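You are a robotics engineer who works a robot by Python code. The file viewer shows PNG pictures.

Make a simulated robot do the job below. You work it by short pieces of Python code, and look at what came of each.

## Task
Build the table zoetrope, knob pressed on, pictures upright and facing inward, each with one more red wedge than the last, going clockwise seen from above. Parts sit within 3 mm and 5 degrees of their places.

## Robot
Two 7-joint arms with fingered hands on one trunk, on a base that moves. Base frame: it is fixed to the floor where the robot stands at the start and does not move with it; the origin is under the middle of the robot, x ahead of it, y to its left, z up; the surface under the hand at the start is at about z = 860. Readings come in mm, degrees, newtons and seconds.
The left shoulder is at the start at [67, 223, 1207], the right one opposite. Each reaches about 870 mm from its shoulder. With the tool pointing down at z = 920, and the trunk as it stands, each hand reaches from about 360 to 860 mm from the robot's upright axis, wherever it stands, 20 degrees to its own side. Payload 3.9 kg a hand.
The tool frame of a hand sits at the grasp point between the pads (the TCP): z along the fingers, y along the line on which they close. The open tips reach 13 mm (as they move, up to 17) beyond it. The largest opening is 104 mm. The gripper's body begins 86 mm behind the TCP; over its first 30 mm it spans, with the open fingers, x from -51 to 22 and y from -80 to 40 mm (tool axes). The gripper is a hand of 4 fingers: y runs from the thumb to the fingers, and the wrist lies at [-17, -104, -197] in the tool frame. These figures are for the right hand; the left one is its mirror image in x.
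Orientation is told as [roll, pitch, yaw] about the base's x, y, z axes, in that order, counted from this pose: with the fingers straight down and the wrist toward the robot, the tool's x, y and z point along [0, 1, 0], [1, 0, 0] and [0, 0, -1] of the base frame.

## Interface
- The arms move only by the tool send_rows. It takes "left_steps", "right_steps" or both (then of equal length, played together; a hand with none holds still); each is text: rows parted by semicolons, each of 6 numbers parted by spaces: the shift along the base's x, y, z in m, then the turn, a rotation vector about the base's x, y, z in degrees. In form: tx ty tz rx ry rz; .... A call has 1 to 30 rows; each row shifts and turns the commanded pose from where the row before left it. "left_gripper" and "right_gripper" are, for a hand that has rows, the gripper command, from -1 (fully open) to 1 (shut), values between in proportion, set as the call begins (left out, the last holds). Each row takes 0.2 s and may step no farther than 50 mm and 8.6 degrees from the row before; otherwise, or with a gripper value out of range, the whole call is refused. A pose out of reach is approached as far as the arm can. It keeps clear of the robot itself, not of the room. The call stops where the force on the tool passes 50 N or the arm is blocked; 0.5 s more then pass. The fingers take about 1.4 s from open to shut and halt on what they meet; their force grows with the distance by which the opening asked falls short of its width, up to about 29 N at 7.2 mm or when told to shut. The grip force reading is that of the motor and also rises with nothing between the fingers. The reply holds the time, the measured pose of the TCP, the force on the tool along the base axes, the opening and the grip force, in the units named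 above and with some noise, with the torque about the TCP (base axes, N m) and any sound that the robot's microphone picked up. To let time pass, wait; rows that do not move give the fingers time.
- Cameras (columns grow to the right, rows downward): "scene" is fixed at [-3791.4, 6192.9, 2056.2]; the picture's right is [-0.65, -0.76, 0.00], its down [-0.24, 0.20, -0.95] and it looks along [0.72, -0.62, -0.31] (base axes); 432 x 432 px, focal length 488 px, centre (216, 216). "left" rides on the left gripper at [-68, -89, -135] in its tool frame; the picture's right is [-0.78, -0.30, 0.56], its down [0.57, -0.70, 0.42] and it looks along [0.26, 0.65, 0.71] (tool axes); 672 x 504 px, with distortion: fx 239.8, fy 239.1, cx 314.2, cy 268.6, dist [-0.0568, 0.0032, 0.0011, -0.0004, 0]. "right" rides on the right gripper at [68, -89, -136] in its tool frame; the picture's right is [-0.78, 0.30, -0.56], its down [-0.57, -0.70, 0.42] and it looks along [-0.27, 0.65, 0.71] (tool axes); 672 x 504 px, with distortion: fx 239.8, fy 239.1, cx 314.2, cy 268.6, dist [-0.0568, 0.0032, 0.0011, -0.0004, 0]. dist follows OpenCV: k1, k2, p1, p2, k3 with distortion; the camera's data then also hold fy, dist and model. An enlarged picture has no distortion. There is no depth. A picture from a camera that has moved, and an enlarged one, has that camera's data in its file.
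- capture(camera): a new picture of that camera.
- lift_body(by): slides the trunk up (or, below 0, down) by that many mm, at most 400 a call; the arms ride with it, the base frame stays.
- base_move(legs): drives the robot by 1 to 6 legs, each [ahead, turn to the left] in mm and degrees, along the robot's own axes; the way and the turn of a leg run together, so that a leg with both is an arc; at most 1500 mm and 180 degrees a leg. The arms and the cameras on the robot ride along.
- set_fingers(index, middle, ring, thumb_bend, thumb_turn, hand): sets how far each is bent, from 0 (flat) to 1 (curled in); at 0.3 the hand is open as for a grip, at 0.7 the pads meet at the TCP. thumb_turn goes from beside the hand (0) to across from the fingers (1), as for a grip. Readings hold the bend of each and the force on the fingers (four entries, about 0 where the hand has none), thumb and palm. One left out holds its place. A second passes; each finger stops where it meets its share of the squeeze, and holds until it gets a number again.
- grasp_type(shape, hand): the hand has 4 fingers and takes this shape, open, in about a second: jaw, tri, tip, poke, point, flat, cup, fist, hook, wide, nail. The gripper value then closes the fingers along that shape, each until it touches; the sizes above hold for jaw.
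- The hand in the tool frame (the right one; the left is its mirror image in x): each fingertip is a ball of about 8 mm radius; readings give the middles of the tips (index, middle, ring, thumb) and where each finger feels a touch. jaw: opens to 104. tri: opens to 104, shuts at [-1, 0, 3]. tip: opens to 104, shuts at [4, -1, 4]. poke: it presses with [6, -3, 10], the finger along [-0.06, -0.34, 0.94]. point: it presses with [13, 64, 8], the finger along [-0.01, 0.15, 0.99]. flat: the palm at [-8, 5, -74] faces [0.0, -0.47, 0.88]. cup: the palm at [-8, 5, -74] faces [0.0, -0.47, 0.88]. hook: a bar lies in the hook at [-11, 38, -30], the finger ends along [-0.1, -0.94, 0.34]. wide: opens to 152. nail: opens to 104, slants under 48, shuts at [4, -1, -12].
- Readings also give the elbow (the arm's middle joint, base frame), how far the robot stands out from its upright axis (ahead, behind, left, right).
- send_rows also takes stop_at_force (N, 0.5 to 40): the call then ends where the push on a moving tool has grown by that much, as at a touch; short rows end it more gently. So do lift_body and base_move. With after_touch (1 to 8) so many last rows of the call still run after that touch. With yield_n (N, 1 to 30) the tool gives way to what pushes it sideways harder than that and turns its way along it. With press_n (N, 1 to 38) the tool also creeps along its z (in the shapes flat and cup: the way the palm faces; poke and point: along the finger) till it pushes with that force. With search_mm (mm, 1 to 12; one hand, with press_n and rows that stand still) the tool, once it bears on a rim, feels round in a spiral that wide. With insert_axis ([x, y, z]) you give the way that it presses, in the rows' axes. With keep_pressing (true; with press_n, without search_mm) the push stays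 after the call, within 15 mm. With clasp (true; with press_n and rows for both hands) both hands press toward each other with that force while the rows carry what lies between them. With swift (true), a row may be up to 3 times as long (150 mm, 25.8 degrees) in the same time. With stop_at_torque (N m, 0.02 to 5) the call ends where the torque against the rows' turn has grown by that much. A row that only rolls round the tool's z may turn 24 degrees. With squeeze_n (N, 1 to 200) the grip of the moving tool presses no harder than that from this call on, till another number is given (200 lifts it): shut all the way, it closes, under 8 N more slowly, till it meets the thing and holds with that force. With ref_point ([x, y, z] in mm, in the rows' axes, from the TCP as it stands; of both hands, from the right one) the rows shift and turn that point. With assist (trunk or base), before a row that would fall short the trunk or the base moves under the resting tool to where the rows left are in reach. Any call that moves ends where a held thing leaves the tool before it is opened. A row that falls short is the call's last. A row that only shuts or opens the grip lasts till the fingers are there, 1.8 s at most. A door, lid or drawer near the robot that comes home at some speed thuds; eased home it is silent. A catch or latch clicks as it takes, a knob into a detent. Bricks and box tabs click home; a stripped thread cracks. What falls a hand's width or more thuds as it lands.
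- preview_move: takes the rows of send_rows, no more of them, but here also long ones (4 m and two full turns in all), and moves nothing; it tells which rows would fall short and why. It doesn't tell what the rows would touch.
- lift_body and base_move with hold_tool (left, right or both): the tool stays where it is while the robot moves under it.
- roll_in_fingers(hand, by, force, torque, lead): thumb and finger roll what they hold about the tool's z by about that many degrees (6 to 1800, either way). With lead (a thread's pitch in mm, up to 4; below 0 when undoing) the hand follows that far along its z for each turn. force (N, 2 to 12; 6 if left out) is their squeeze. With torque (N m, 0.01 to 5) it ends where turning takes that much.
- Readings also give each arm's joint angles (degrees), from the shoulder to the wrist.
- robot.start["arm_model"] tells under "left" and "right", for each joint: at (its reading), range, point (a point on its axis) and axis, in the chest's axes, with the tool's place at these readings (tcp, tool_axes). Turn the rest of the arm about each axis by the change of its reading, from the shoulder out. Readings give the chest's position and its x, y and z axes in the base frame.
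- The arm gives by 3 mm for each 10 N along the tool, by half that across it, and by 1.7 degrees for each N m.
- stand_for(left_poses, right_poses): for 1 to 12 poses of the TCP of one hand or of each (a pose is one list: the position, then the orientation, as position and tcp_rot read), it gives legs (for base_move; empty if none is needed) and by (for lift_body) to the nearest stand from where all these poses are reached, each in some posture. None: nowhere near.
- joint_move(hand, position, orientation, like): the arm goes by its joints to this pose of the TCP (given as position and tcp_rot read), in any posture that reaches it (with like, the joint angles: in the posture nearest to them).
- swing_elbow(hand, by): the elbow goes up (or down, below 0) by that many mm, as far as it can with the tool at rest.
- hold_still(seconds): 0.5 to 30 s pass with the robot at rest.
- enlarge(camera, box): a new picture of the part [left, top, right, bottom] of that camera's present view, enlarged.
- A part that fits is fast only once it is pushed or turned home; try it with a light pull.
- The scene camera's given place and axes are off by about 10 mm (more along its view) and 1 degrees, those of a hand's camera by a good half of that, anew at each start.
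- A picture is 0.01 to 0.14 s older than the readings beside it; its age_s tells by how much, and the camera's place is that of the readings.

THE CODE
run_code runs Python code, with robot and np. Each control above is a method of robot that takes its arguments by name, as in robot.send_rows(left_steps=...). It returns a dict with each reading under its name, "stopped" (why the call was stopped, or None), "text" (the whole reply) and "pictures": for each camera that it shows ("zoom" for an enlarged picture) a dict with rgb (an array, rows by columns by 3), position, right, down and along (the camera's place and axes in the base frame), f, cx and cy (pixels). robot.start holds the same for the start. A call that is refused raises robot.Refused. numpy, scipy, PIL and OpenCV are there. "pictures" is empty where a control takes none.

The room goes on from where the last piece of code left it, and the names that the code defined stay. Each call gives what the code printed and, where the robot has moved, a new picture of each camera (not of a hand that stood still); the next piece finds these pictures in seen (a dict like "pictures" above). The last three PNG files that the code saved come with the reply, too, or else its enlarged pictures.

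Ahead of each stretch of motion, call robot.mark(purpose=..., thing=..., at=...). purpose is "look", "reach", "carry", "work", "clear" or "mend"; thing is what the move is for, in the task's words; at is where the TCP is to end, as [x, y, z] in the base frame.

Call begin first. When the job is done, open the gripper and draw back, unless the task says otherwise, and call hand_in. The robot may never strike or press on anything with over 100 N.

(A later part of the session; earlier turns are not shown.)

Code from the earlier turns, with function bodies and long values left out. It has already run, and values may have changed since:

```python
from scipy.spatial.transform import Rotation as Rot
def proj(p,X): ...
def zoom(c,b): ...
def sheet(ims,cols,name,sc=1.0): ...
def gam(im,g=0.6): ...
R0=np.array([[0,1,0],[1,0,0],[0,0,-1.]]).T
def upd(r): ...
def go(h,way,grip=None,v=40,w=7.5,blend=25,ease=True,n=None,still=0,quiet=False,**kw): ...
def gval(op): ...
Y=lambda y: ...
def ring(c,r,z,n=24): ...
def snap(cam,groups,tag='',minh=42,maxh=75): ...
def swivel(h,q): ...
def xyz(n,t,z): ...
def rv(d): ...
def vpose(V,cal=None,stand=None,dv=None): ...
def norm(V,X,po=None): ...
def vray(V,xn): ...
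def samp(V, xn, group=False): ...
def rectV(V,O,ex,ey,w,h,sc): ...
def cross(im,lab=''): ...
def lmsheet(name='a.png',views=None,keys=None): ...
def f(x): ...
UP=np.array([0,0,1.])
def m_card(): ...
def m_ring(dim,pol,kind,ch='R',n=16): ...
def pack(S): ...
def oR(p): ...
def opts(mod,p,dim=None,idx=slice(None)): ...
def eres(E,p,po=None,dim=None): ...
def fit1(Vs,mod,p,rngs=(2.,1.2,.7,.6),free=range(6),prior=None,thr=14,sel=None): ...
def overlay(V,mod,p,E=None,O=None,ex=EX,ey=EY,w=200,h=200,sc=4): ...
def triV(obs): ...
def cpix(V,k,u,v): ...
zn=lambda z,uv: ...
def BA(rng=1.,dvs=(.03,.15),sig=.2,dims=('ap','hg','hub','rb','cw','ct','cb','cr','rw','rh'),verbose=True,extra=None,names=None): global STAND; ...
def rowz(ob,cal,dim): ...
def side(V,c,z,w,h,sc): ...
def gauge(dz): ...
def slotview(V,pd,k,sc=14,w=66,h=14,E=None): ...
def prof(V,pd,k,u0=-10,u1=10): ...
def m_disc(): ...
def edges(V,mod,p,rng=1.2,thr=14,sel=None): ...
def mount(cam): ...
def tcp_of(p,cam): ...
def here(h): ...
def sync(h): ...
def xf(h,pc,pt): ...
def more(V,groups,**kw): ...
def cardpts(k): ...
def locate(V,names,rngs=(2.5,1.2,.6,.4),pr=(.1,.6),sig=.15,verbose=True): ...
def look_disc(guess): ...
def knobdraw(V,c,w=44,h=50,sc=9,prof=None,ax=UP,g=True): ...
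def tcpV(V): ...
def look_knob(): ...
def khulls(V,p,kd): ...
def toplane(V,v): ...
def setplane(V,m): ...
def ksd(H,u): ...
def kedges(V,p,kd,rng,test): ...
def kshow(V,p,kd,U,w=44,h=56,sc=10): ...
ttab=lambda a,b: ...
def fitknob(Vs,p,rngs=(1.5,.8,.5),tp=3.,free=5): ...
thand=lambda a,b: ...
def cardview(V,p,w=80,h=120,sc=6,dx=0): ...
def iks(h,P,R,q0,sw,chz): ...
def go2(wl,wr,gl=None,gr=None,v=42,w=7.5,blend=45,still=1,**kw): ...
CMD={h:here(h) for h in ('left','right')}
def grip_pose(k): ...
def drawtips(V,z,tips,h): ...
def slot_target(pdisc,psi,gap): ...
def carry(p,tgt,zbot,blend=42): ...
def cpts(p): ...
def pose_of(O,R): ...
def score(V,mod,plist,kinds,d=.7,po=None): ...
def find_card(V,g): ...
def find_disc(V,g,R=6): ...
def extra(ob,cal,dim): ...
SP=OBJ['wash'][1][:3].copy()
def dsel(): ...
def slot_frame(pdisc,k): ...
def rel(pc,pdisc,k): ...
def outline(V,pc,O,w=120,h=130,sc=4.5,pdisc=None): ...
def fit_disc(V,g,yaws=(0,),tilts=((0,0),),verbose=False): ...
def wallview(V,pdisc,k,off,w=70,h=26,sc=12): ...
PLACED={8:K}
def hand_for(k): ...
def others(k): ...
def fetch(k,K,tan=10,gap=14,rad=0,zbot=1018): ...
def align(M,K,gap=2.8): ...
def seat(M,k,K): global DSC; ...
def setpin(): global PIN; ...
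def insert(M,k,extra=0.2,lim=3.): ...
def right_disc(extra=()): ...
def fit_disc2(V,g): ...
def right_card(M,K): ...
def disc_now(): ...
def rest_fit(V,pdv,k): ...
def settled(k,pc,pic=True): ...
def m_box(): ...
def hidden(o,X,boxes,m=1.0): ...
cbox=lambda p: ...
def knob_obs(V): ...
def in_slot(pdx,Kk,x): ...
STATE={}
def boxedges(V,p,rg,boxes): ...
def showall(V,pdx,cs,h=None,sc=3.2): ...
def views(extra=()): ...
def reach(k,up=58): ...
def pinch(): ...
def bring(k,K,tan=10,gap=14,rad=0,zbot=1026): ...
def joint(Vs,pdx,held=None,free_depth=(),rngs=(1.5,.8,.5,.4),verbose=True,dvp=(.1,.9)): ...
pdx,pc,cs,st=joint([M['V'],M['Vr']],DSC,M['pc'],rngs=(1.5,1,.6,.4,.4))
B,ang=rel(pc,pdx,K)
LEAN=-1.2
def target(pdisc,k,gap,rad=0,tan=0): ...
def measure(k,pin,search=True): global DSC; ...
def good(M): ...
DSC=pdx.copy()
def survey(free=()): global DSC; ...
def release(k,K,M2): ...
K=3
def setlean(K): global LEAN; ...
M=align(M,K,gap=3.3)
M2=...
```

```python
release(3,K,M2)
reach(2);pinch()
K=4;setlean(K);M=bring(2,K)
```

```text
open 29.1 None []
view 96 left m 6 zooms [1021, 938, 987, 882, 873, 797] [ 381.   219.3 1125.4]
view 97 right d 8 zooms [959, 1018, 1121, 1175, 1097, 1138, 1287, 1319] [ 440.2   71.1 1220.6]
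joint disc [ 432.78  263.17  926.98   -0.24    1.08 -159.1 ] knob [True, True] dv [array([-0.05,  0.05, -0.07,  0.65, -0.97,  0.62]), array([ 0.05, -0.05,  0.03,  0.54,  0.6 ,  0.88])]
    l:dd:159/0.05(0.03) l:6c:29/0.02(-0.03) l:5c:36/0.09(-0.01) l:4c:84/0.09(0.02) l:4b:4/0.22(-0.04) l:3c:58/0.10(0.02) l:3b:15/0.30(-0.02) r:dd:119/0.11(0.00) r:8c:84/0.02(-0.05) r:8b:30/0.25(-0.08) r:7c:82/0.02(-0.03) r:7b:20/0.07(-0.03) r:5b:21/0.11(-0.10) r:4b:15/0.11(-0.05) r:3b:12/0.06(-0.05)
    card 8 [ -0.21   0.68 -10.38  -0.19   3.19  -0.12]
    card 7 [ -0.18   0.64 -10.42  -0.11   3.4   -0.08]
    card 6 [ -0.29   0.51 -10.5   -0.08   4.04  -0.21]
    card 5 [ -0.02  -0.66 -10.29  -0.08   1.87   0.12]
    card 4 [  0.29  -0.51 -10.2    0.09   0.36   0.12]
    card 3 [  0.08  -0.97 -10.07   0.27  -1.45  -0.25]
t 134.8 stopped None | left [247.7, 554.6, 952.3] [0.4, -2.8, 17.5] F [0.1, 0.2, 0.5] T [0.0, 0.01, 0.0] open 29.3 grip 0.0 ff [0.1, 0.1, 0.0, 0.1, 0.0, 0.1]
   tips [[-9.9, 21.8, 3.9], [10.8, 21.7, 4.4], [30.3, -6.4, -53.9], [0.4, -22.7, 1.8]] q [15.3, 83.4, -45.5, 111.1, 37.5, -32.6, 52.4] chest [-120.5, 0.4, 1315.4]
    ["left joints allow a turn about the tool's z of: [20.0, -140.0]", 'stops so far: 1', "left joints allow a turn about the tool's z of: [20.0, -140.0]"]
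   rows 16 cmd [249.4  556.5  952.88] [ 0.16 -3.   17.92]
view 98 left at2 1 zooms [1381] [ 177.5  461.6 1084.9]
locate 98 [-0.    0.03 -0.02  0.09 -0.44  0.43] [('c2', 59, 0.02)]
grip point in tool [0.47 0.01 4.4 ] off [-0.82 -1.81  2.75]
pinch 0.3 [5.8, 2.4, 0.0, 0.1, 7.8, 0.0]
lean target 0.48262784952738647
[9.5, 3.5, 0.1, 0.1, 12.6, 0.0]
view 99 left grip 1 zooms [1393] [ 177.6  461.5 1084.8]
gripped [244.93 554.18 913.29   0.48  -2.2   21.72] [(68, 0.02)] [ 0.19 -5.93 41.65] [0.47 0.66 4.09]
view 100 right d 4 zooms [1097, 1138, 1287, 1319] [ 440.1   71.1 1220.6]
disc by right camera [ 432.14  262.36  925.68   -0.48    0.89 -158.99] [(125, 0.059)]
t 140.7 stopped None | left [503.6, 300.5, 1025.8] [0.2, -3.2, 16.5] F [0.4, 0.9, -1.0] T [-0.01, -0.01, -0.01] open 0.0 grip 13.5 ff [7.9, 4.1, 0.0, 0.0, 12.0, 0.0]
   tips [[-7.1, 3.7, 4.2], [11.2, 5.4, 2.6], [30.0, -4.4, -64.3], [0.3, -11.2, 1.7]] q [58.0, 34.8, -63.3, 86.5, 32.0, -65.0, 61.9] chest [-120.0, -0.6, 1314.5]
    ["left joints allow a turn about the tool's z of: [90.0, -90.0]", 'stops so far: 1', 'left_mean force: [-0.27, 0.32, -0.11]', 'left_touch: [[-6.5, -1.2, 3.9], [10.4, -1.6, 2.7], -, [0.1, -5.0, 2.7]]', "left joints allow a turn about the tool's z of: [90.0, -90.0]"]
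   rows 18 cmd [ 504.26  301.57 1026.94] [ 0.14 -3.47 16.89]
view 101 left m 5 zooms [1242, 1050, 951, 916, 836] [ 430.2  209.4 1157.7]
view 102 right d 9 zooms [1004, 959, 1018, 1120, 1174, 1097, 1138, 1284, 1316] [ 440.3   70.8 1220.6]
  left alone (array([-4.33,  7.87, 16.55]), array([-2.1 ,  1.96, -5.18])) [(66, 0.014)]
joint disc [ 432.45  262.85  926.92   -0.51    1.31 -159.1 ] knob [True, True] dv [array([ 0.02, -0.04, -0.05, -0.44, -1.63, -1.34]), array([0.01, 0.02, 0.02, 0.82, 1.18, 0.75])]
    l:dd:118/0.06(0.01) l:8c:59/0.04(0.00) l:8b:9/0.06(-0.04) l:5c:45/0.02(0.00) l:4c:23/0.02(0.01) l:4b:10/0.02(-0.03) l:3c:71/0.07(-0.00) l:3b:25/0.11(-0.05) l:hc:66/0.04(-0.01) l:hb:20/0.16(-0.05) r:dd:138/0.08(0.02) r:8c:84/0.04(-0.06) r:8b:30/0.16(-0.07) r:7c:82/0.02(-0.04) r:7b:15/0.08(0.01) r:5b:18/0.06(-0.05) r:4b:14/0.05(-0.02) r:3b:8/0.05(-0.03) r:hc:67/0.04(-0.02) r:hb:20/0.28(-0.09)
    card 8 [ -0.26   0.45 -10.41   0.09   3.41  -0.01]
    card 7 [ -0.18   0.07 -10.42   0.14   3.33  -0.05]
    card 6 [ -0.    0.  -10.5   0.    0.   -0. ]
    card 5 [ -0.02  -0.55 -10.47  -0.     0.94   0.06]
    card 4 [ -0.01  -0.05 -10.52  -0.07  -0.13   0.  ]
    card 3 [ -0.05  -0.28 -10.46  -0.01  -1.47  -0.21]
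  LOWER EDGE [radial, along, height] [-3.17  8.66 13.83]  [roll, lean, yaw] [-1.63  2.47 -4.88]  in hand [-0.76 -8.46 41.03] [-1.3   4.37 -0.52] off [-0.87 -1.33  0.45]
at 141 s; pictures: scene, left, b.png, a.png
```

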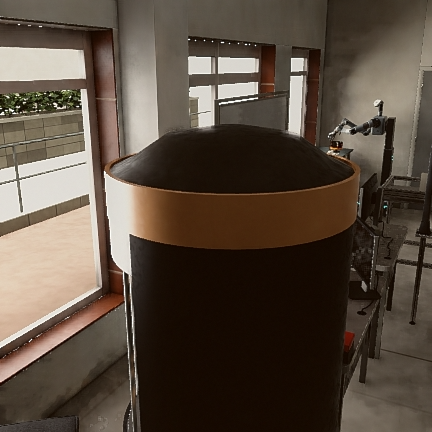

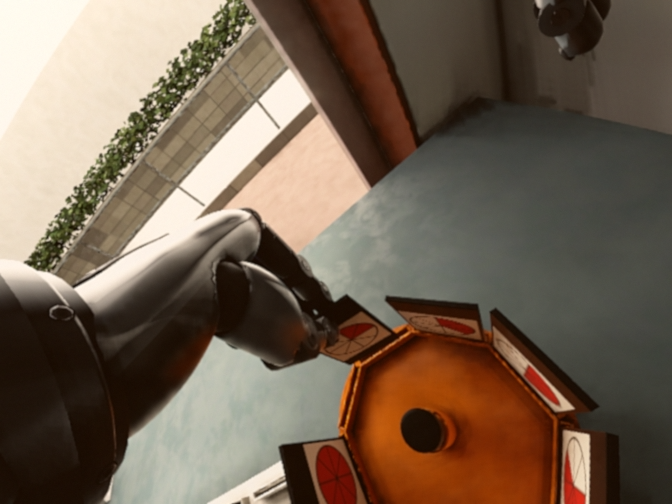

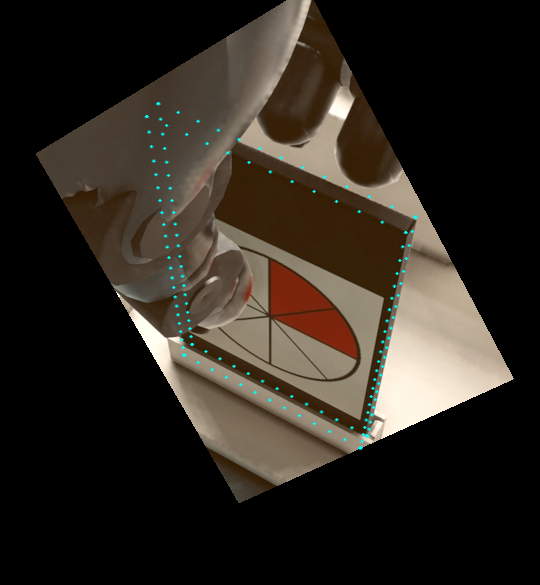

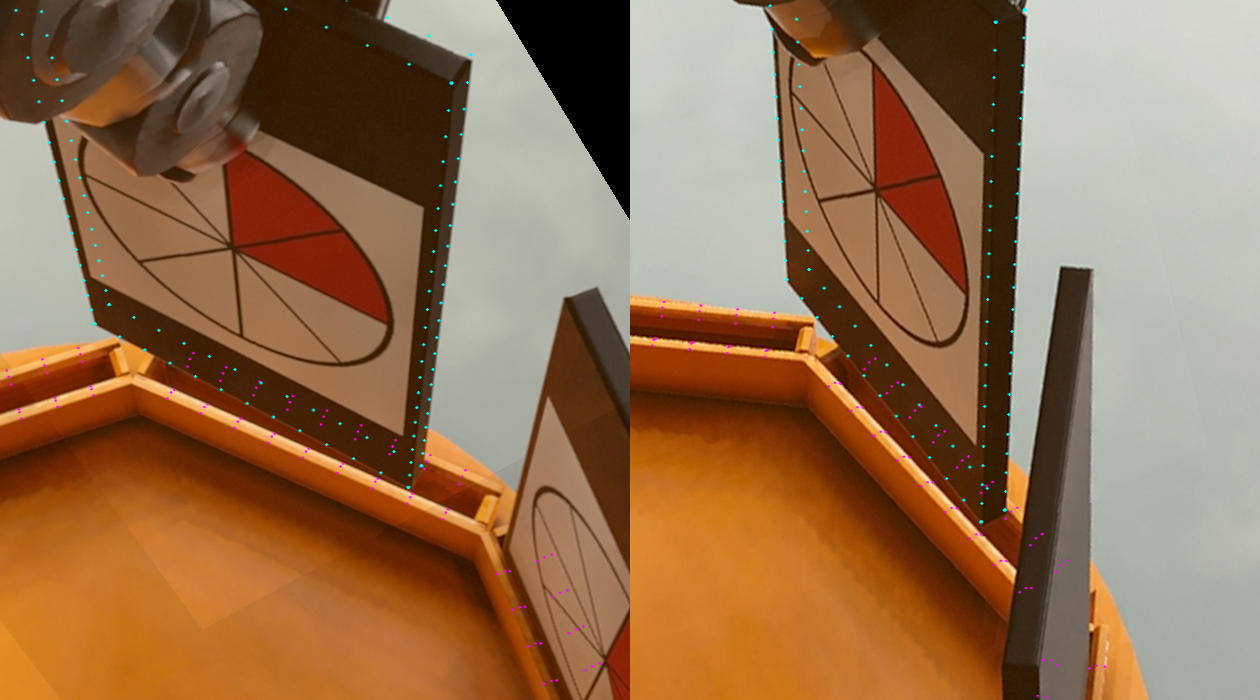

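```python
setlean(K)
M=align(M,K,gap=3.3)
if good(M): M2=seat(M,2,K)
```

```text
lean target 0.7066537384392916
t 141.8 None [1.2, 0.2, -0.1]
view 103 left m 5 zooms [1203, 1045, 957, 937, 850] [ 440.1  189.9 1140. ]
view 104 right d 9 zooms [1051, 959, 1018, 1120, 1174, 1097, 1139, 1284, 1317] [ 440.1   71.2 1220.6]
  left alone (array([ 3.71, -0.09, -0.51]), array([-0.38,  0.86,  0.06])) [(65, 0.014)]
joint disc [ 432.46  262.87  926.91   -0.57    1.39 -159.08] knob [True, True] dv [array([ 0.  , -0.02, -0.07,  0.33, -1.23,  0.63]), array([ 0.05, -0.01,  0.04,  0.72,  0.86,  0.8 ])]
    l:dd:91/0.09(0.01) l:8c:55/0.04(-0.01) l:8b:9/0.08(-0.04) l:4b:10/0.02(0.02) l:3c:24/0.02(0.01) l:3b:21/0.04(-0.06) l:hc:65/0.05(-0.01) l:hb:15/0.16(-0.01) r:dd:134/0.10(0.02) r:8c:84/0.03(-0.06) r:8b:27/0.16(-0.08) r:7c:82/0.03(-0.03) r:7b:15/0.08(0.01) r:5b:18/0.03(-0.02) r:4b:16/0.04(-0.02) r:3b:5/0.07(0.01) r:hc:47/0.04(-0.00) r:hb:13/0.14(-0.02)
    card 8 [ -0.24   0.39 -10.44   0.1    3.48  -0.02]
    card 7 [ -0.18   0.04 -10.41   0.17   3.34  -0.08]
    card 6 [ -0.    0.  -10.5  -0.    0.   -0. ]
    card 5 [ -0.05  -0.45 -10.48   0.04   0.87   0.09]
    card 4 [  0.01  -0.07 -10.44  -0.04  -0.11  -0.06]
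    card 3 [  0.11  -0.38 -10.5   -0.03  -1.6   -0.22]
  LOWER EDGE [radial, along, height] [0.91 0.28 2.31]  [roll, lean, yaw] [-0.17  0.82  0.05]  in hand [-0.66 -8.34 41.31] [-1.22  4.4  -0.43] off [-0.14 -0.71 -0.22]
t 143.8 stopped None | left [507.8, 289.4, 1002.9] [1.6, -4.9, 21.4] F [0.0, 0.1, -0.4] T [0.02, -0.01, 0.01] open 0.0 grip 14.2 ff [7.9, 4.2, 0.0, 0.0, 12.0, 0.1]
   tips [[-7.1, 3.7, 4.2], [11.2, 5.4, 2.6], [30.0, -4.4, -64.3], [0.3, -11.2, 1.7]] q [57.3, 30.5, -66.4, 82.6, 25.1, -66.3, 69.2] chest [-119.9, 0.4, 1316.9]
    ["left joints allow a turn about the tool's z of: [100.0, -80.0]", 'stops so far: 1', 'left_touch: [[-7.0, -1.1, 3.7], [11.2, -1.9, 2.9], -, [0.8, -4.9, 2.8]]', "left joints allow a turn about the tool's z of: [100.0, -80.0]"]
view 105 left m 5 zooms [1203, 1011, 929, 912, 826] [ 440.6  187.6 1129.1]
view 106 right d 9 zooms [1092, 959, 1018, 1120, 1174, 1097, 1138, 1284, 1316] [ 440.1   71.  1220.5]
  left alone (array([  0.37,  -0.37, -10.96]), array([0.14, 0.79, 0.19])) [(58, 0.014)]
joint disc [ 432.53  262.88  926.93   -0.61    1.21 -159.29] knob [True, True] dv [array([-0.04,  0.  , -0.03, -0.54, -0.16, -1.37]), array([ 0.09, -0.  ,  0.01,  0.7 ,  0.8 ,  0.51])]
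    l:dd:90/0.05(0.04) l:8c:54/0.03(-0.01) l:8b:9/0.08(-0.04) l:4b:9/0.06(0.00) l:3c:42/0.14(0.01) l:3b:23/0.20(-0.08) l:hc:57/0.05(-0.00) l:hb:14/0.19(-0.03) r:dd:138/0.10(0.01) r:8c:70/0.03(-0.06) r:8b:18/0.14(-0.07) r:7c:84/0.03(-0.03) r:7b:15/0.07(0.01) r:5b:17/0.02(0.00) r:4b:15/0.06(-0.03) r:hc:46/0.02(-0.02) r:hb:9/0.09(-0.00)
    card 8 [ -0.22   0.53 -10.45   0.1    3.49   0.12]
    card 7 [ -0.15   0.15 -10.41   0.16   3.28   0.04]
    card 6 [  0.    0.  -10.5   0.   -0.   -0. ]
    card 5 [ -0.09  -0.2  -10.5    0.     1.33   0.04]
    card 4 [  0.     0.08 -10.41  -0.05  -0.05  -0.03]
    card 3 [  0.08  -0.21 -10.46   0.    -1.25  -0.76]
  LOWER EDGE [radial, along, height] [ -0.18  -0.43 -10.1 ]  [roll, lean, yaw] [-0.09  0.6   0.18]  in hand [-0.63 -8.51 41.18] [-1.13  4.41 -0.49] off [ 0.23 -1.42  0.83]
at 144 s; pictures: scene, left, a.png
```

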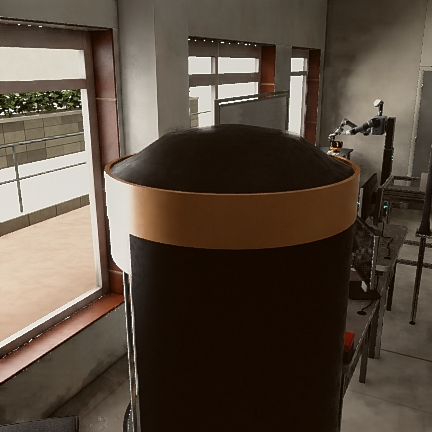

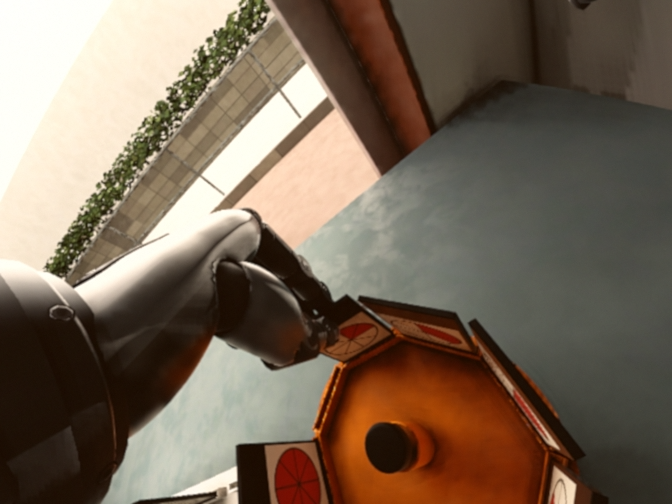

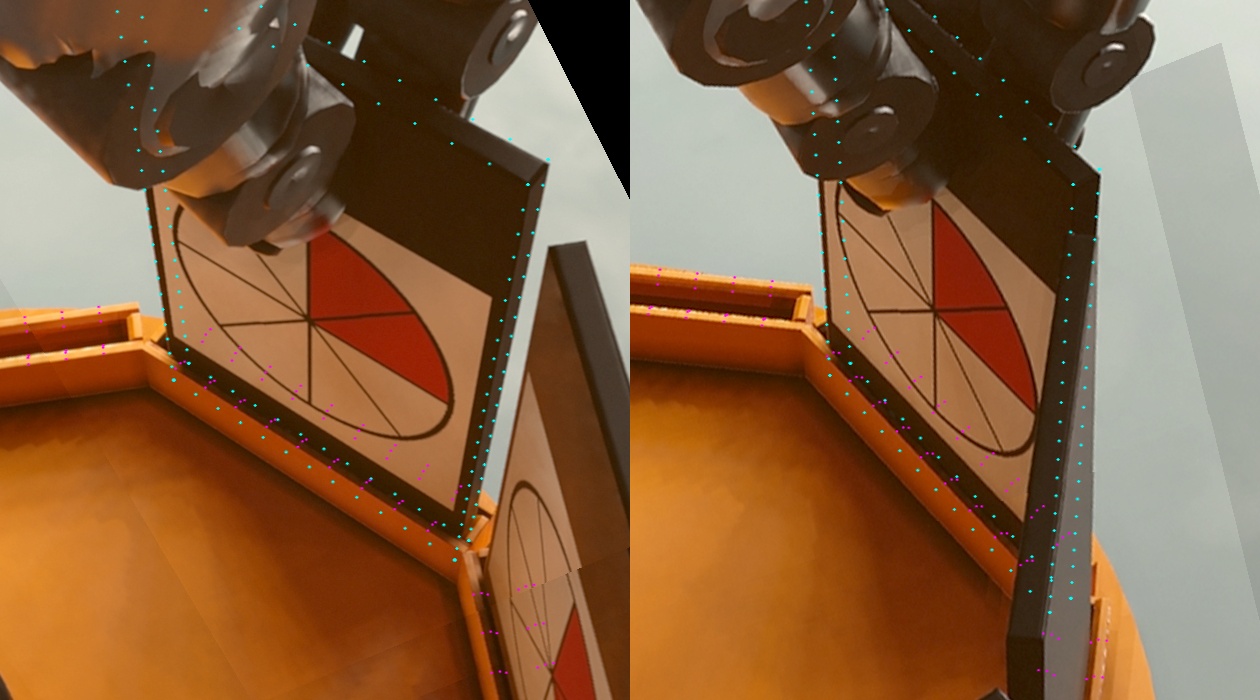

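```python
release(2,K,M2)
reach(1);pinch()
K=5;setlean(K);M=bring(1,K,tan=0,rad=17)
```

```text
open 27.5 None []
view 107 left m 4 zooms [1011, 929, 913, 827] [ 440.4  187.6 1128.6]
view 108 right d 8 zooms [959, 1018, 1120, 1174, 1097, 1138, 1284, 1316] [ 440.2   71.1 1220.6]
joint disc [ 432.79  263.16  926.79   -0.14    0.01 -159.11] knob [True, True] dv [array([-0.07,  0.04, -0.02, -0.19, -0.18, -0.88]), array([ 0.06,  0.01, -0.  ,  0.62,  0.38,  1.01])]
    l:dd:96/0.07(0.06) l:8c:55/0.02(-0.01) l:8b:9/0.10(-0.05) l:4b:10/0.05(0.04) l:3c:19/0.22(-0.02) l:3b:7/0.23(-0.04) l:2c:55/0.03(0.00) l:2b:16/0.29(-0.06) r:dd:127/0.09(-0.02) r:8c:68/0.03(-0.05) r:8b:16/0.18(-0.12) r:7c:84/0.02(-0.03) r:7b:15/0.08(0.01) r:5b:24/0.06(-0.04) r:4b:16/0.03(-0.01) r:3b:10/0.20(-0.07) r:2c:67/0.08(-0.02) r:2b:14/0.21(0.06)
    card 8 [ -0.26   0.5  -10.41  -0.08   3.45  -0.14]
    card 7 [ -0.17   0.35 -10.4   -0.     3.44  -0.23]
    card 6 [ -0.   -0.  -10.5  -0.    0.   -0. ]
    card 5 [  0.01  -0.74 -10.48  -0.     0.24   0.17]
    card 4 [ -0.01  -0.6  -10.53   0.08   0.22  -0.09]
    card 3 [  0.1    0.65 -10.5   -0.11   1.14   1.54]
    card 2 [ -0.1   -0.47 -10.37   0.11  -0.28  -0.18]
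t 148.1 stopped None | left [356.9, 512.3, 992.2] [0.1, -3.4, 18.6] F [-0.4, 0.0, 0.7] T [-0.03, 0.0, -0.01] open 27.8 grip 0.0 ff [0.1, 0.0, 0.0, 0.0, 0.0, 0.0]
   tips [[-9.2, 21.9, 4.0], [11.2, 21.9, 3.6], [29.9, -7.1, -54.4], [0.8, -23.4, 2.8]] q [35.8, 68.7, -53.0, 103.1, 39.9, -46.8, 51.5] chest [-120.1, 0.1, 1316.4]
    ["left joints allow a turn about the tool's z of: [120.0, -160.0]", 'stops so far: 1', "left joints allow a turn about the tool's z of: [120.0, -160.0]"]
   rows 11 cmd [358.37 514.32 992.48] [ 0.15 -3.36 18.61]
view 109 left at1 1 zooms [1362] [ 288.1  417.7 1121.4]
locate 109 [-0.01  0.03 -0.02 -0.36 -0.16  0.17] [('c1', 57, 0.03)]
grip point in tool [ 0.92 -0.65  1.78] off [ 0.07 -1.99  0.16]
pinch 1.3 [7.0, 4.7, 0.0, 0.1, 11.5, 0.0]
lean target -0.4938607707141711
view 110 left grip 1 zooms [1362] [ 288.2  417.6 1120.9]
gripped [355.53 512.7  952.4    0.31  -0.57  21.56] [(67, 0.017)] [ 1.24 -5.46 39.38] [0.33 2.8  2.97]
view 111 right d 4 zooms [1097, 1138, 1287, 1319] [ 440.1   71.1 1220.6]
disc by right camera [ 432.25  262.04  926.51    0.56    0.09 -159.39] [(96, 0.075)]
t 153.0 stopped None | left [471.4, 350.5, 1020.3] [-0.7, -3.4, 62.0] F [-0.2, -0.2, -0.4] T [0.01, 0.01, -0.03] open 1.0 grip 13.6 ff [7.1, 4.4, 0.1, 0.0, 11.7, 0.0]
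   tips [[-7.9, 6.1, 4.3], [10.9, 5.4, 3.2], [29.9, -5.6, -63.8], [0.3, -9.6, 2.2]] q [60.0, 30.2, -66.0, 81.5, 27.0, -91.9, 100.6] chest [-120.4, 0.2, 1318.1]
    ["left joints allow a turn about the tool's z of: [140.0, -60.0]", 'stops so far: 1', 'left_mean force: [0.14, 0.11, -0.5]', 'left_touch: [[-6.8, 1.3, 3.9], [10.8, 0.5, 2.8], -, [0.6, -3.0, 3.2]]', "left joints allow a turn about the tool's z of: [140.0, -60.0]"]
   rows 13 cmd [ 472.51  351.79 1022.85] [-0.69 -3.46 62.21]
view 112 left m 5 zooms [1245, 992, 916, 864, 803] [ 485.3  234.7 1153.1]
view 113 right d 9 zooms [1026, 959, 1019, 1120, 1165, 1097, 1139, 1284, 1317] [ 440.    71.4 1220.6]
  left alone (array([15.98,  3.66, 12.15]), array([ 0.2 ,  0.02, -1.88])) [(66, 0.019)]
joint disc [ 432.77  263.12  926.81   -0.1     0.05 -159.19] knob [True, True] dv [array([-0.1 , -0.01, -0.11, -0.78, -0.58, -1.16]), array([0.08, 0.04, 0.08, 1.1 , 0.31, 0.81])]
    l:dd:70/0.12(-0.04) l:8c:78/0.02(-0.00) l:8b:22/0.11(-0.01) l:7c:39/0.02(-0.01) l:7b:8/0.11(-0.05) l:4c:13/0.01(0.01) l:3b:9/0.04(0.01) l:2c:58/0.05(-0.00) l:2b:21/0.16(-0.05) l:hc:66/0.03(-0.01) l:hb:8/0.05(0.01) r:dd:136/0.16(-0.03) r:8c:82/0.03(-0.06) r:8b:29/0.18(-0.10) r:7c:84/0.02(-0.04) r:7b:15/0.10(-0.00) r:5b:23/0.05(-0.04) r:4b:14/0.03(-0.01) r:3b:4/0.18(-0.03) r:2c:77/0.05(-0.02) r:2b:21/0.10(0.03) r:hc:79/0.02(-0.06) r:hb:14/0.08(-0.07)
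    card 8 [ -0.26   0.79 -10.3   -0.     3.32  -0.02]
    card 7 [ -0.11   0.54 -10.33   0.02   3.36  -0.05]
    card 6 [ -0.    0.  -10.5   0.    0.    0. ]
    card 5 [  0.01  -0.52 -10.49  -0.03   0.29   0.26]
    card 4 [ -0.01  -0.38 -10.51   0.08   0.29  -0.04]
    card 3 [  0.01  -0.04 -10.51   0.    -0.14  -0.3 ]
    card 2 [ -0.17  -0.12 -10.49   0.13  -0.13  -0.11]
  LOWER EDGE [radial, along, height] [16.08  0.81 12.19]  [roll, lean, yaw] [-0.26  0.46 -2.16]  in hand [ 1.45 -6.15 39.22] [0.56 3.69 1.61] off [-0.23 -1.05 -0.74]
at 153 s; pictures: scene, left, b.png, a.png
```

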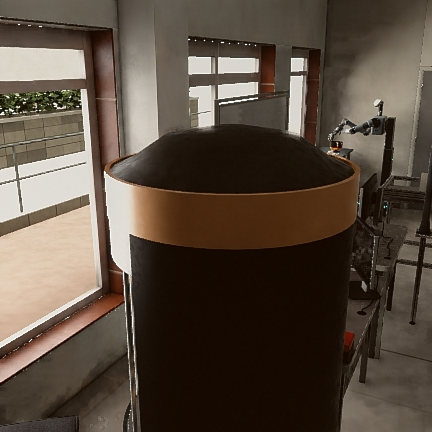

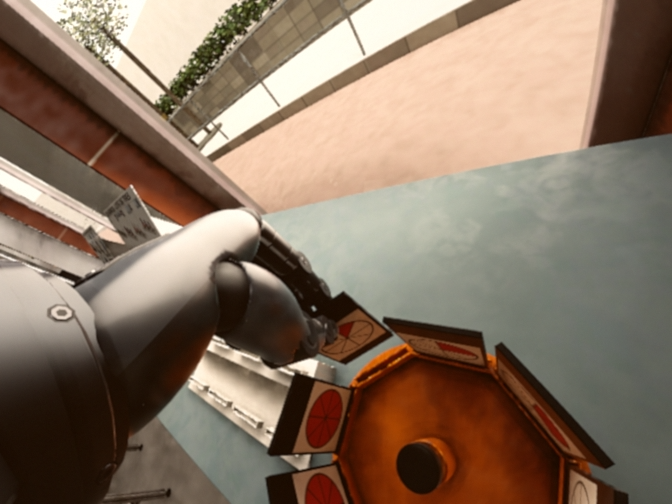

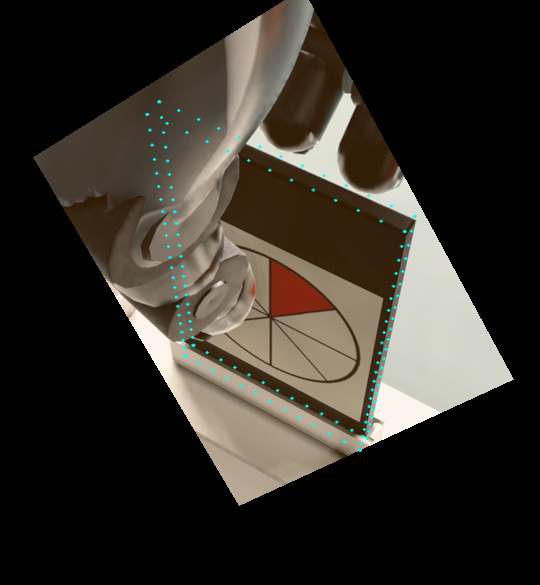

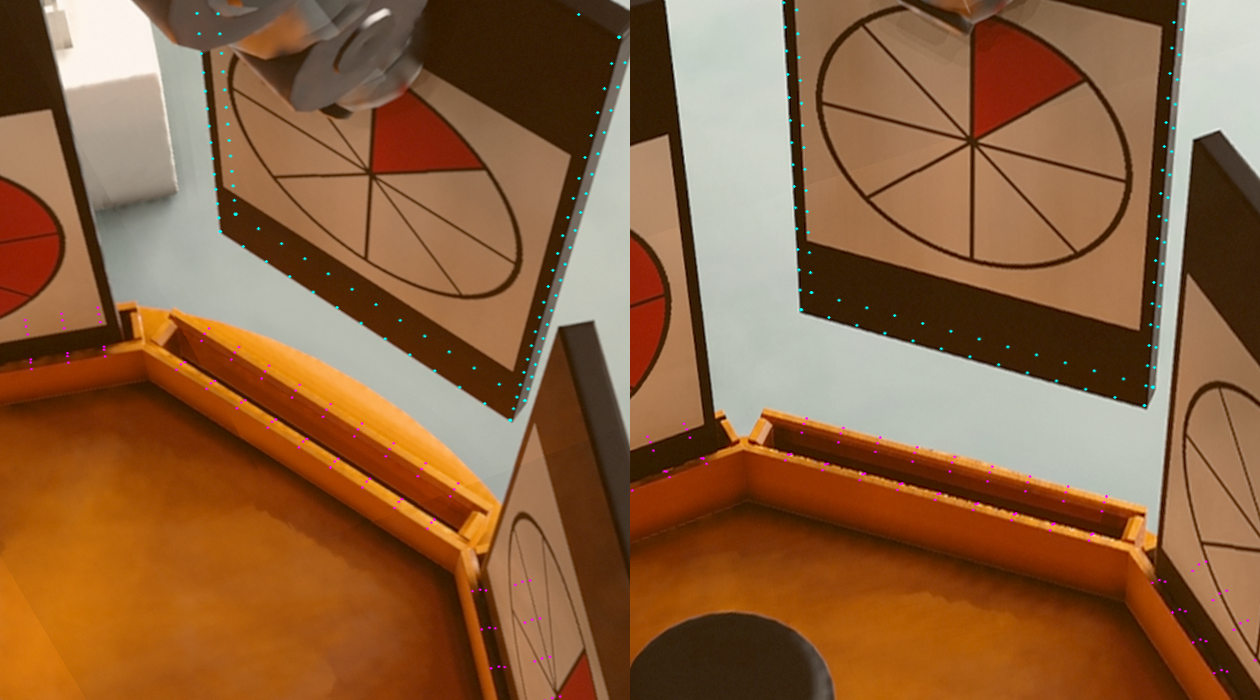

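```python
setlean(K)
M=align(M,K,gap=3.6)
print(good(M),M['qd'])
```

```text
lean target -0.49771595589481066
t 154.2 None [-0.8, -0.6, -0.6]
view 114 left m 5 zooms [1227, 1056, 966, 950, 861] [ 482.8  216.8 1142.7]
view 115 right d 9 zooms [1055, 959, 1018, 1120, 1174, 1097, 1138, 1284, 1316] [ 440.4   71.  1220.5]
  left alone (array([-2.11,  1.79,  3.24]), array([ 0.46,  0.84, -2.03])) [(65, 0.017)]
joint disc [ 432.65  262.85  926.78   -0.43    0.33 -159.3 ] knob [True, True] dv [array([-0.02, -0.07, -0.02,  0.26, -1.03, -0.57]), array([ 0.05,  0.06, -0.01,  0.89,  0.7 ,  0.89])]
    l:dd:49/0.16(-0.13) l:8c:78/0.04(-0.02) l:8b:16/0.04(-0.03) l:7c:55/0.03(-0.02) l:7b:8/0.08(-0.04) l:3b:9/0.01(0.00) l:2c:82/0.05(-0.01) l:2b:23/0.19(-0.03) l:hc:65/0.03(-0.01) l:hb:20/0.19(-0.08) r:dd:108/0.13(-0.05) r:8c:84/0.03(-0.07) r:8b:30/0.16(-0.08) r:7c:84/0.03(-0.04) r:7b:15/0.11(-0.01) r:5b:24/0.05(-0.06) r:4b:14/0.04(0.00) r:2c:77/0.05(-0.03) r:2b:21/0.14(0.03) r:hc:77/0.02(-0.06) r:hb:21/0.07(-0.09)
    card 8 [ -0.19   0.48 -10.52   0.21   3.6   -0.06]
    card 7 [ -0.2    0.16 -10.24   0.32   3.34  -0.02]
    card 6 [ -0.    0.  -10.5   0.    0.    0. ]
    card 5 [  0.05  -0.42 -10.46   0.04  -0.56   0.26]
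    card 4 [  0.02   0.18 -10.5   -0.05  -0.37  -0.  ]
    card 3 [  0.01   0.06 -10.5   -0.01  -0.11  -0.08]
    card 2 [ -0.08  -0.02 -10.49  -0.08   0.17  -0.14]
  LOWER EDGE [radial, along, height] [-2.02 -0.85  3.62]  [roll, lean, yaw] [-0.15  1.61 -2.19]  in hand [ 1.3  -7.31 39.32] [ 0.26  5.35 -0.49] off [ 0.58 -1.3   0.05]
False (108, 0.13)
at 154 s; pictures: scene, left, a.png
```

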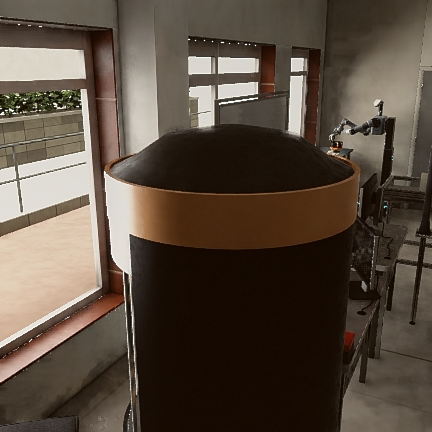

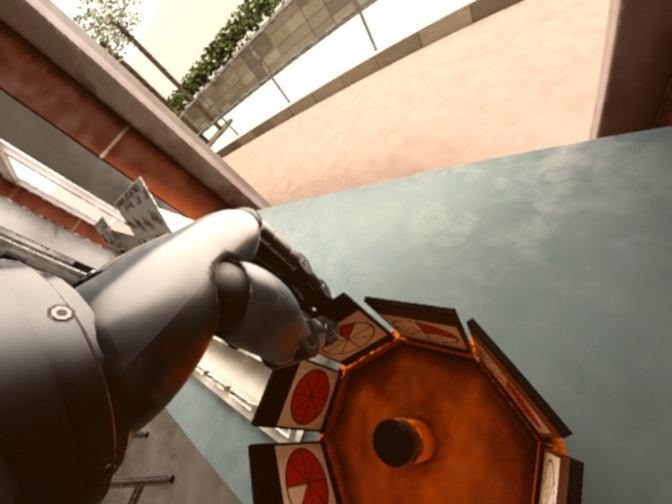

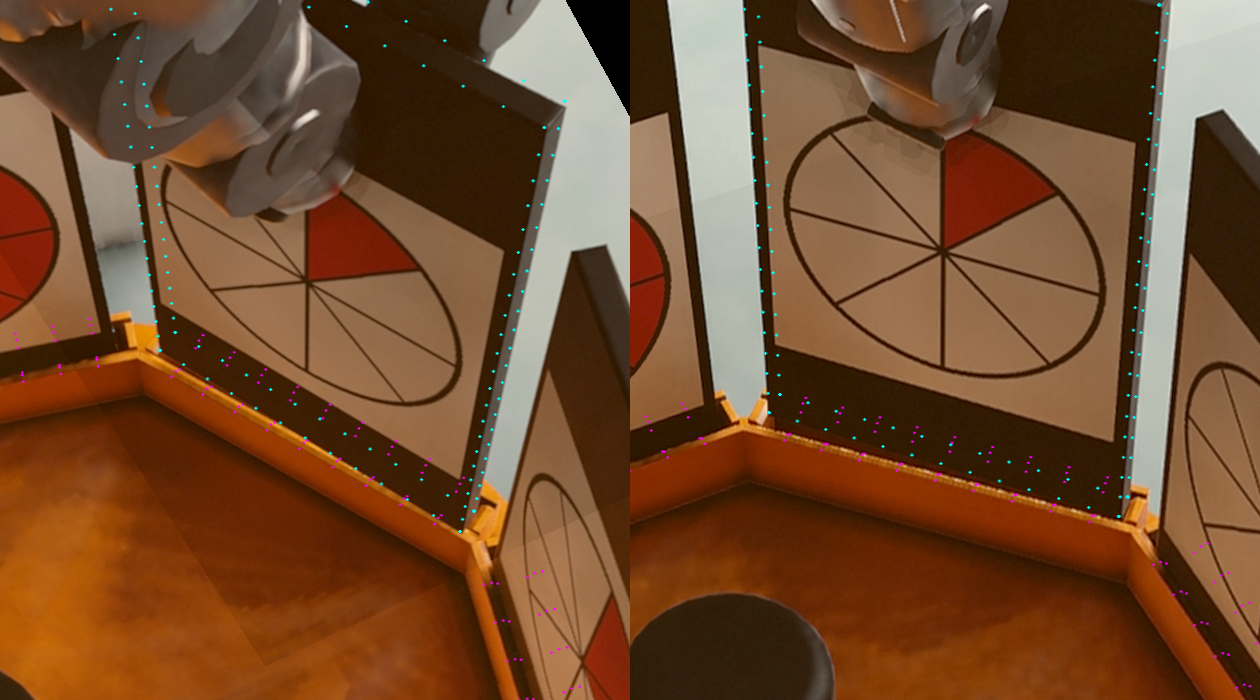

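```python
def rejoint(M,starts):
    best=None;dv0=[M['V']['dv'].copy(),M['Vr']['dv'].copy()]
    for g in starts:
        M['V']['dv'],M['Vr']['dv']=dv0[0].copy(),dv0[1].copy()
        pdx,pc,cs,st=joint([M['V'],M['Vr']],g,M['pc'],rngs=(.7,.5,.4,.4),verbose=False)
        ds=[s_ for s_ in st if s_[1]=='d'];sc=sum(s_[3]/(s_[4]+.05) for s_ in ds)
        print(pdx,[(s_[3],s_[4]) for s_ in ds],rel(pc,pdx,K))
        if best is None or sc>best[0]:best=(sc,pdx,pc,cs,M['V']['dv'].copy(),M['Vr']['dv'].copy(),ds)
    _,pdx,pc,cs,M['V']['dv'],M['Vr']['dv'],ds=best;B,ang=rel(pc,pdx,K);M.update(pd=pdx,pc=pc,B=B,ang=ang,qd=min((s_[4],s_[3]) for s_ in ds)[::-1]);DSC[:]=pdx
lv=np.r_[SP[:2],926.75,0,0,-159.15]
rejoint(M,[lv,lv+[0,0,0,0,0,.3],lv+[0,0,0,0,0,-.3],M['pd']])
sheet([slotview(W,M['pd'],K,sc=14,h=20) for W in (M['V'],M['Vr'])],1,'b.png')
```

```text
[ 432.65  262.83  926.78   -0.43    0.34 -159.3 ] [(49, 0.16), (110, 0.13)] (array([-2.01, -0.85,  3.62]), array([-0.16,  1.61, -2.19]))
[ 432.66  262.84  926.78   -0.42    0.34 -159.29] [(49, 0.16), (109, 0.13)] (array([-2.02, -0.86,  3.62]), array([-0.15,  1.6 , -2.2 ]))
[ 432.66  262.84  926.78   -0.43    0.33 -159.3 ] [(49, 0.16), (108, 0.13)] (array([-2.02, -0.85,  3.62]), array([-0.15,  1.61, -2.19]))
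[ 432.66  262.84  926.78   -0.43    0.33 -159.3 ] [(49, 0.16), (108, 0.13)] (array([-2.02, -0.85,  3.62]), array([-0.15,  1.61, -2.19]))
at 154 s; pictures: b.png
```

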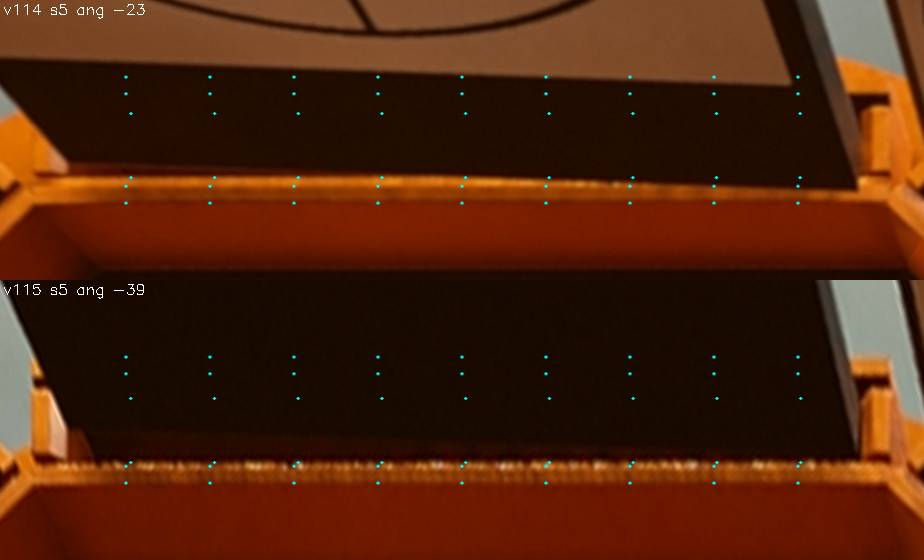

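```python
def good(M): return abs(M['B'][0])+abs(M['ang'][2])*.48<1.05 and abs(M['B'][1])<1.1 and abs(M['ang'][1]-LEAN)<1.2 and abs(M['ang'][0])<1.2 and M['qc'][0]>44 and M['qd'][1]<.16
setlean(K)
M=align(M,K,gap=3.0)
if good(M): M2=seat(M,1,K)
```

```text
lean target -0.05449348110886154
t 155.2 None [0.1, 0.1, -0.1]
view 116 left m 5 zooms [1203, 1044, 961, 939, 856] [ 486.1  214.1 1139.3]
view 117 right d 9 zooms [1065, 959, 1018, 1119, 1165, 1097, 1138, 1284, 1316] [ 440.1   71.1 1220.6]
  left alone (array([-0.86, -0.78,  5.78]), array([ 0.58, -0.99,  0.36])) [(64, 0.018)]
joint disc [ 432.73  262.89  926.81   -0.46    0.36 -159.2 ] knob [True, True] dv [array([-0.07, -0.04, -0.1 , -1.02, -0.49, -0.95]), array([0.1 , 0.07, 0.06, 1.24, 0.66, 0.56])]
    l:dd:49/0.21(-0.12) l:8c:76/0.02(-0.02) l:8b:16/0.05(-0.03) l:7c:55/0.03(-0.02) l:7b:7/0.06(-0.03) l:3b:10/0.02(-0.02) l:2c:76/0.07(-0.01) l:2b:20/0.23(-0.04) l:hc:66/0.04(-0.01) l:hb:20/0.19(-0.08) r:dd:108/0.13(-0.08) r:8c:81/0.04(-0.07) r:8b:30/0.14(-0.08) r:7c:83/0.03(-0.04) r:7b:15/0.10(-0.01) r:5b:23/0.05(-0.05) r:4b:14/0.04(-0.00) r:3b:4/0.24(-0.03) r:2c:77/0.05(-0.03) r:2b:21/0.12(0.03) r:hc:77/0.05(-0.06) r:hb:14/0.10(-0.06)
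    card 8 [ -0.2    0.54 -10.54   0.26   3.57   0.01]
    card 7 [ -0.18   0.2  -10.2    0.31   3.27  -0.01]
    card 6 [ -0.    0.  -10.5   0.    0.    0. ]
    card 5 [  0.05  -0.47 -10.47   0.04  -0.55   0.22]
    card 4 [  0.02   0.1  -10.5   -0.06  -0.36  -0.04]
    card 3 [  0.01   0.1  -10.5   -0.02  -0.15  -0.21]
    card 2 [ -0.17  -0.02 -10.54  -0.05   0.18  -0.15]
  LOWER EDGE [radial, along, height] [0.68 0.47 2.87]  [roll, lean, yaw] [-0.15 -0.16  0.04]  in hand [ 1.33 -7.27 39.35] [ 0.24  5.35 -0.52] off [ 0.17 -0.51 -0.  ]
t 156.9 stopped None | left [465.8, 334.7, 999.2] [-0.4, -6.0, 66.6] F [-0.4, 0.5, 1.0] T [-0.01, 0.01, 0.03] open 0.1 grip 13.9 ff [7.4, 4.1, 0.0, 0.0, 11.6, 0.0]
   tips [[-7.0, 5.1, 4.4], [10.9, 5.4, 3.2], [29.7, -4.0, -64.4], [0.3, -9.6, 2.2]] q [58.9, 26.0, -68.4, 79.0, 23.2, -95.1, 106.7] chest [-120.3, -0.1, 1318.1]
    ["left joints allow a turn about the tool's z of: [160.0, -50.0]", 'stops so far: 1', 'left_touch: [[-6.9, 1.0, 3.6], [11.2, 0.9, 3.0], -, [0.0, -2.5, 2.9]]', "left joints allow a turn about the tool's z of: [160.0, -50.0]"]
view 118 left m 5 zooms [1203, 1006, 925, 910, 827] [ 485.9  212.5 1124.6]
view 119 right d 9 zooms [1130, 959, 1018, 1119, 1165, 1097, 1138, 1287, 1319] [ 440.1   71.1 1220.6]
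  left alone (array([ -2.89,  -0.4 , -11.51]), array([ 0.87, -1.46,  0.22])) [(57, 0.02)]
joint disc [ 432.63  262.79  926.73   -0.26   -0.06 -159.13] knob [True, True] dv [array([-0.  , -0.09, -0.13, -0.39,  0.16,  0.09]), array([0.08, 0.09, 0.08, 1.35, 0.75, 0.6 ])]
    l:dd:29/0.16(-0.07) l:8c:72/0.02(-0.02) l:8b:15/0.08(-0.05) l:7c:55/0.03(-0.02) l:7b:8/0.08(-0.04) l:4b:14/0.09(-0.06) l:3b:8/0.03(-0.02) l:2c:53/0.03(-0.01) l:2b:13/0.17(0.03) l:hc:58/0.03(-0.01) l:hb:19/0.24(-0.06) r:dd:103/0.21(-0.02) r:8c:80/0.04(-0.07) r:8b:29/0.17(-0.08) r:7c:84/0.02(-0.04) r:7b:15/0.10(-0.00) r:5b:23/0.03(-0.04) r:4b:6/0.42(-0.02) r:3b:4/0.15(-0.03) r:2c:64/0.07(-0.03) r:2b:21/0.10(0.04) r:hc:69/0.02(-0.06) r:hb:15/0.12(-0.09)
    card 8 [ -0.1    0.29 -10.39  -0.04   3.54  -0.07]
    card 7 [ -0.26  -0.02 -10.31   0.1    3.47  -0.09]
    card 6 [ -0.   -0.  -10.5  -0.    0.   -0. ]
    card 5 [  0.02  -0.56 -10.46   0.1   -0.27   0.16]
    card 4 [  0.36   1.46 -10.51  -0.11  -5.5   -0.1 ]
    card 3 [  0.02   0.19 -10.49  -0.03  -0.27  -0.38]
    card 2 [  0.19   0.08 -10.27   0.01  -0.16  -0.21]
  LOWER EDGE [radial, along, height] [ -0.01  -0.26 -10.3 ]  [roll, lean, yaw] [-0.16 -0.55 -0.04]  in hand [ 1.48 -7.16 39.45] [ 0.39  5.34 -0.53] off [ 0.46 -0.93  0.61]
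at 157 s; pictures: scene, left, a.png
```

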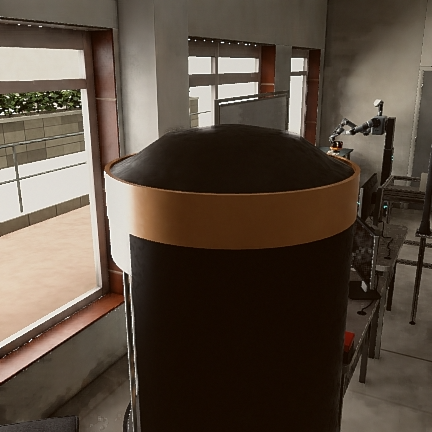

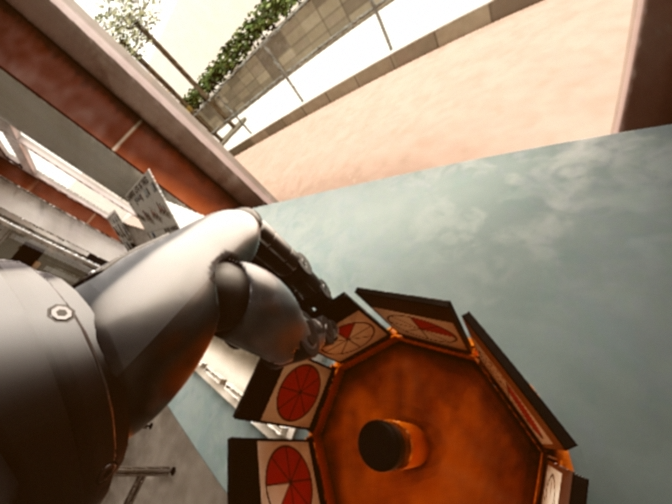

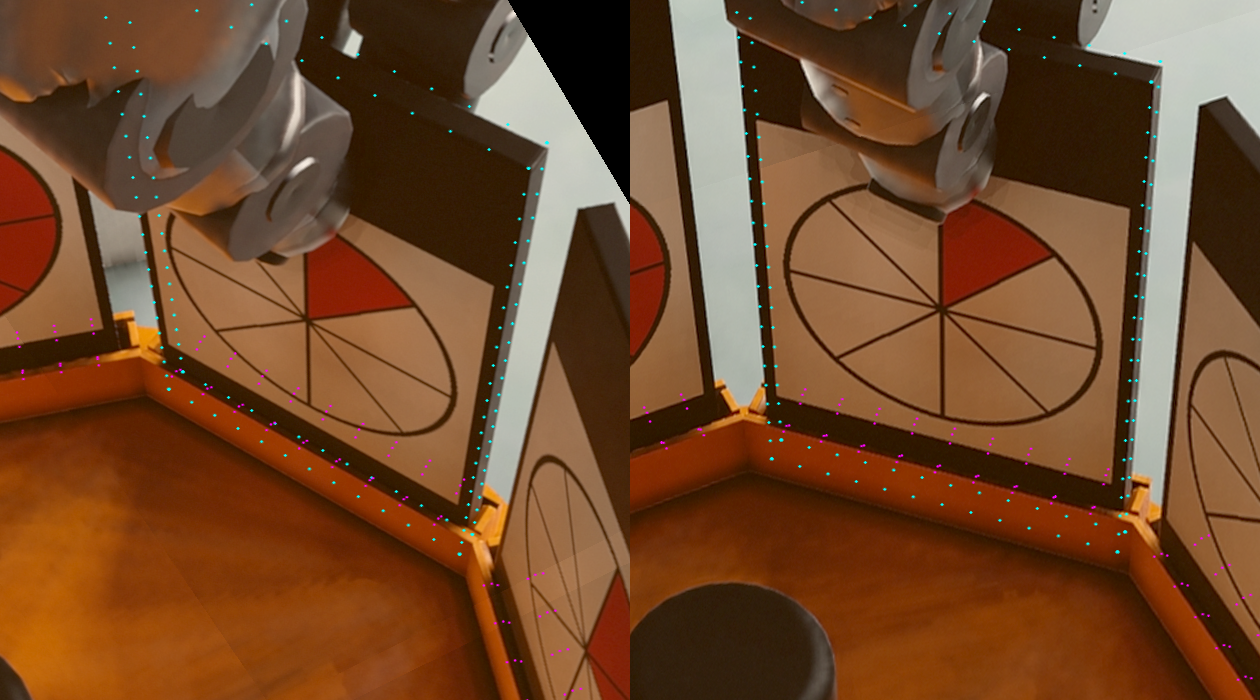

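```python
P,R=CMD['left'];Pe=xyz(505,235,1150)
robot.mark(purpose='clear',thing='card 1 and the finished zoetrope',at=[float(x) for x in Pe.round()])
r=upd(robot.send_rows(left_steps='0 0 0 0 0 0',left_gripper=gval(28)));print('open',r['left_opening'],r['stopped'])
PLACED[1]=K;STATE[1]=(K,np.r_[M2['B'],M2['ang']]);STATE[4]=(2,np.array([0,0,-10.5,0,0,0.]))
r=go('left',[(P+UP*30,R),(P+UP*80,R),(Pe,Y(22))],v=38,blend=45,still=2)
gA=np.r_[ring(DSC,83,927,40),ring(DSC,80,970,40),ring(DSC,84,1010,40),ring(DSC,14,965)]
V=snap('left',[gA],'final',maxh=45);Vr=snap('right',[gA],'final',maxh=45)
pl=V['full'];uv=proj(pl,DSC[:3]+UP*40);z1=zoom('left',[uv[0]-140,uv[1]-105,uv[0]+140,min(504,uv[1]+105)])
uv=proj(Vr['full'],DSC[:3]+UP*40);z2=zoom('right',[0,uv[1]-110,290,uv[1]+110])
sheet([gam(z1['rgb'],.75),gam(z2['rgb'],.75)],2,'a.png')
```

```text
open 27.3 None
t 161.0 stopped None | left [376.4, 409.3, 1148.9] [-0.2, 0.1, 21.8] F [0.0, -0.2, -0.5] T [0.05, 0.0, 0.01] open 27.6 grip 0.0 ff [0.1, 0.0, 0.0, 0.0, 0.0, 0.0]
   tips [[-8.5, 22.5, 4.6], [11.9, 20.3, 3.6], [30.2, -7.2, -54.8], [0.3, -22.6, 3.0]] q [52.3, 65.6, -47.1, 116.3, 51.5, -76.8, 59.0] chest [-119.3, 1.4, 1315.0]
    ["left joints allow a turn about the tool's z of: [200.0, -150.0]", 'stops so far: 1', 'left_mean force: [0.01, -0.18, 0.28]', "left joints allow a turn about the tool's z of: [200.0, -150.0]"]
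   rows 11 cmd [ 376.63  410.37 1150.  ] [ 0.  0. 22.]
view 120 left final 6 zooms [1215, 1227, 1200, 1004, 1024, 988] [ 319.5  313.8 1283.4]
view 121 right final 6 zooms [988, 1042, 1078, 1159, 1214, 1240] [ 440.4   71.  1220.5]
at 161 s; pictures: scene, left, a.png
```

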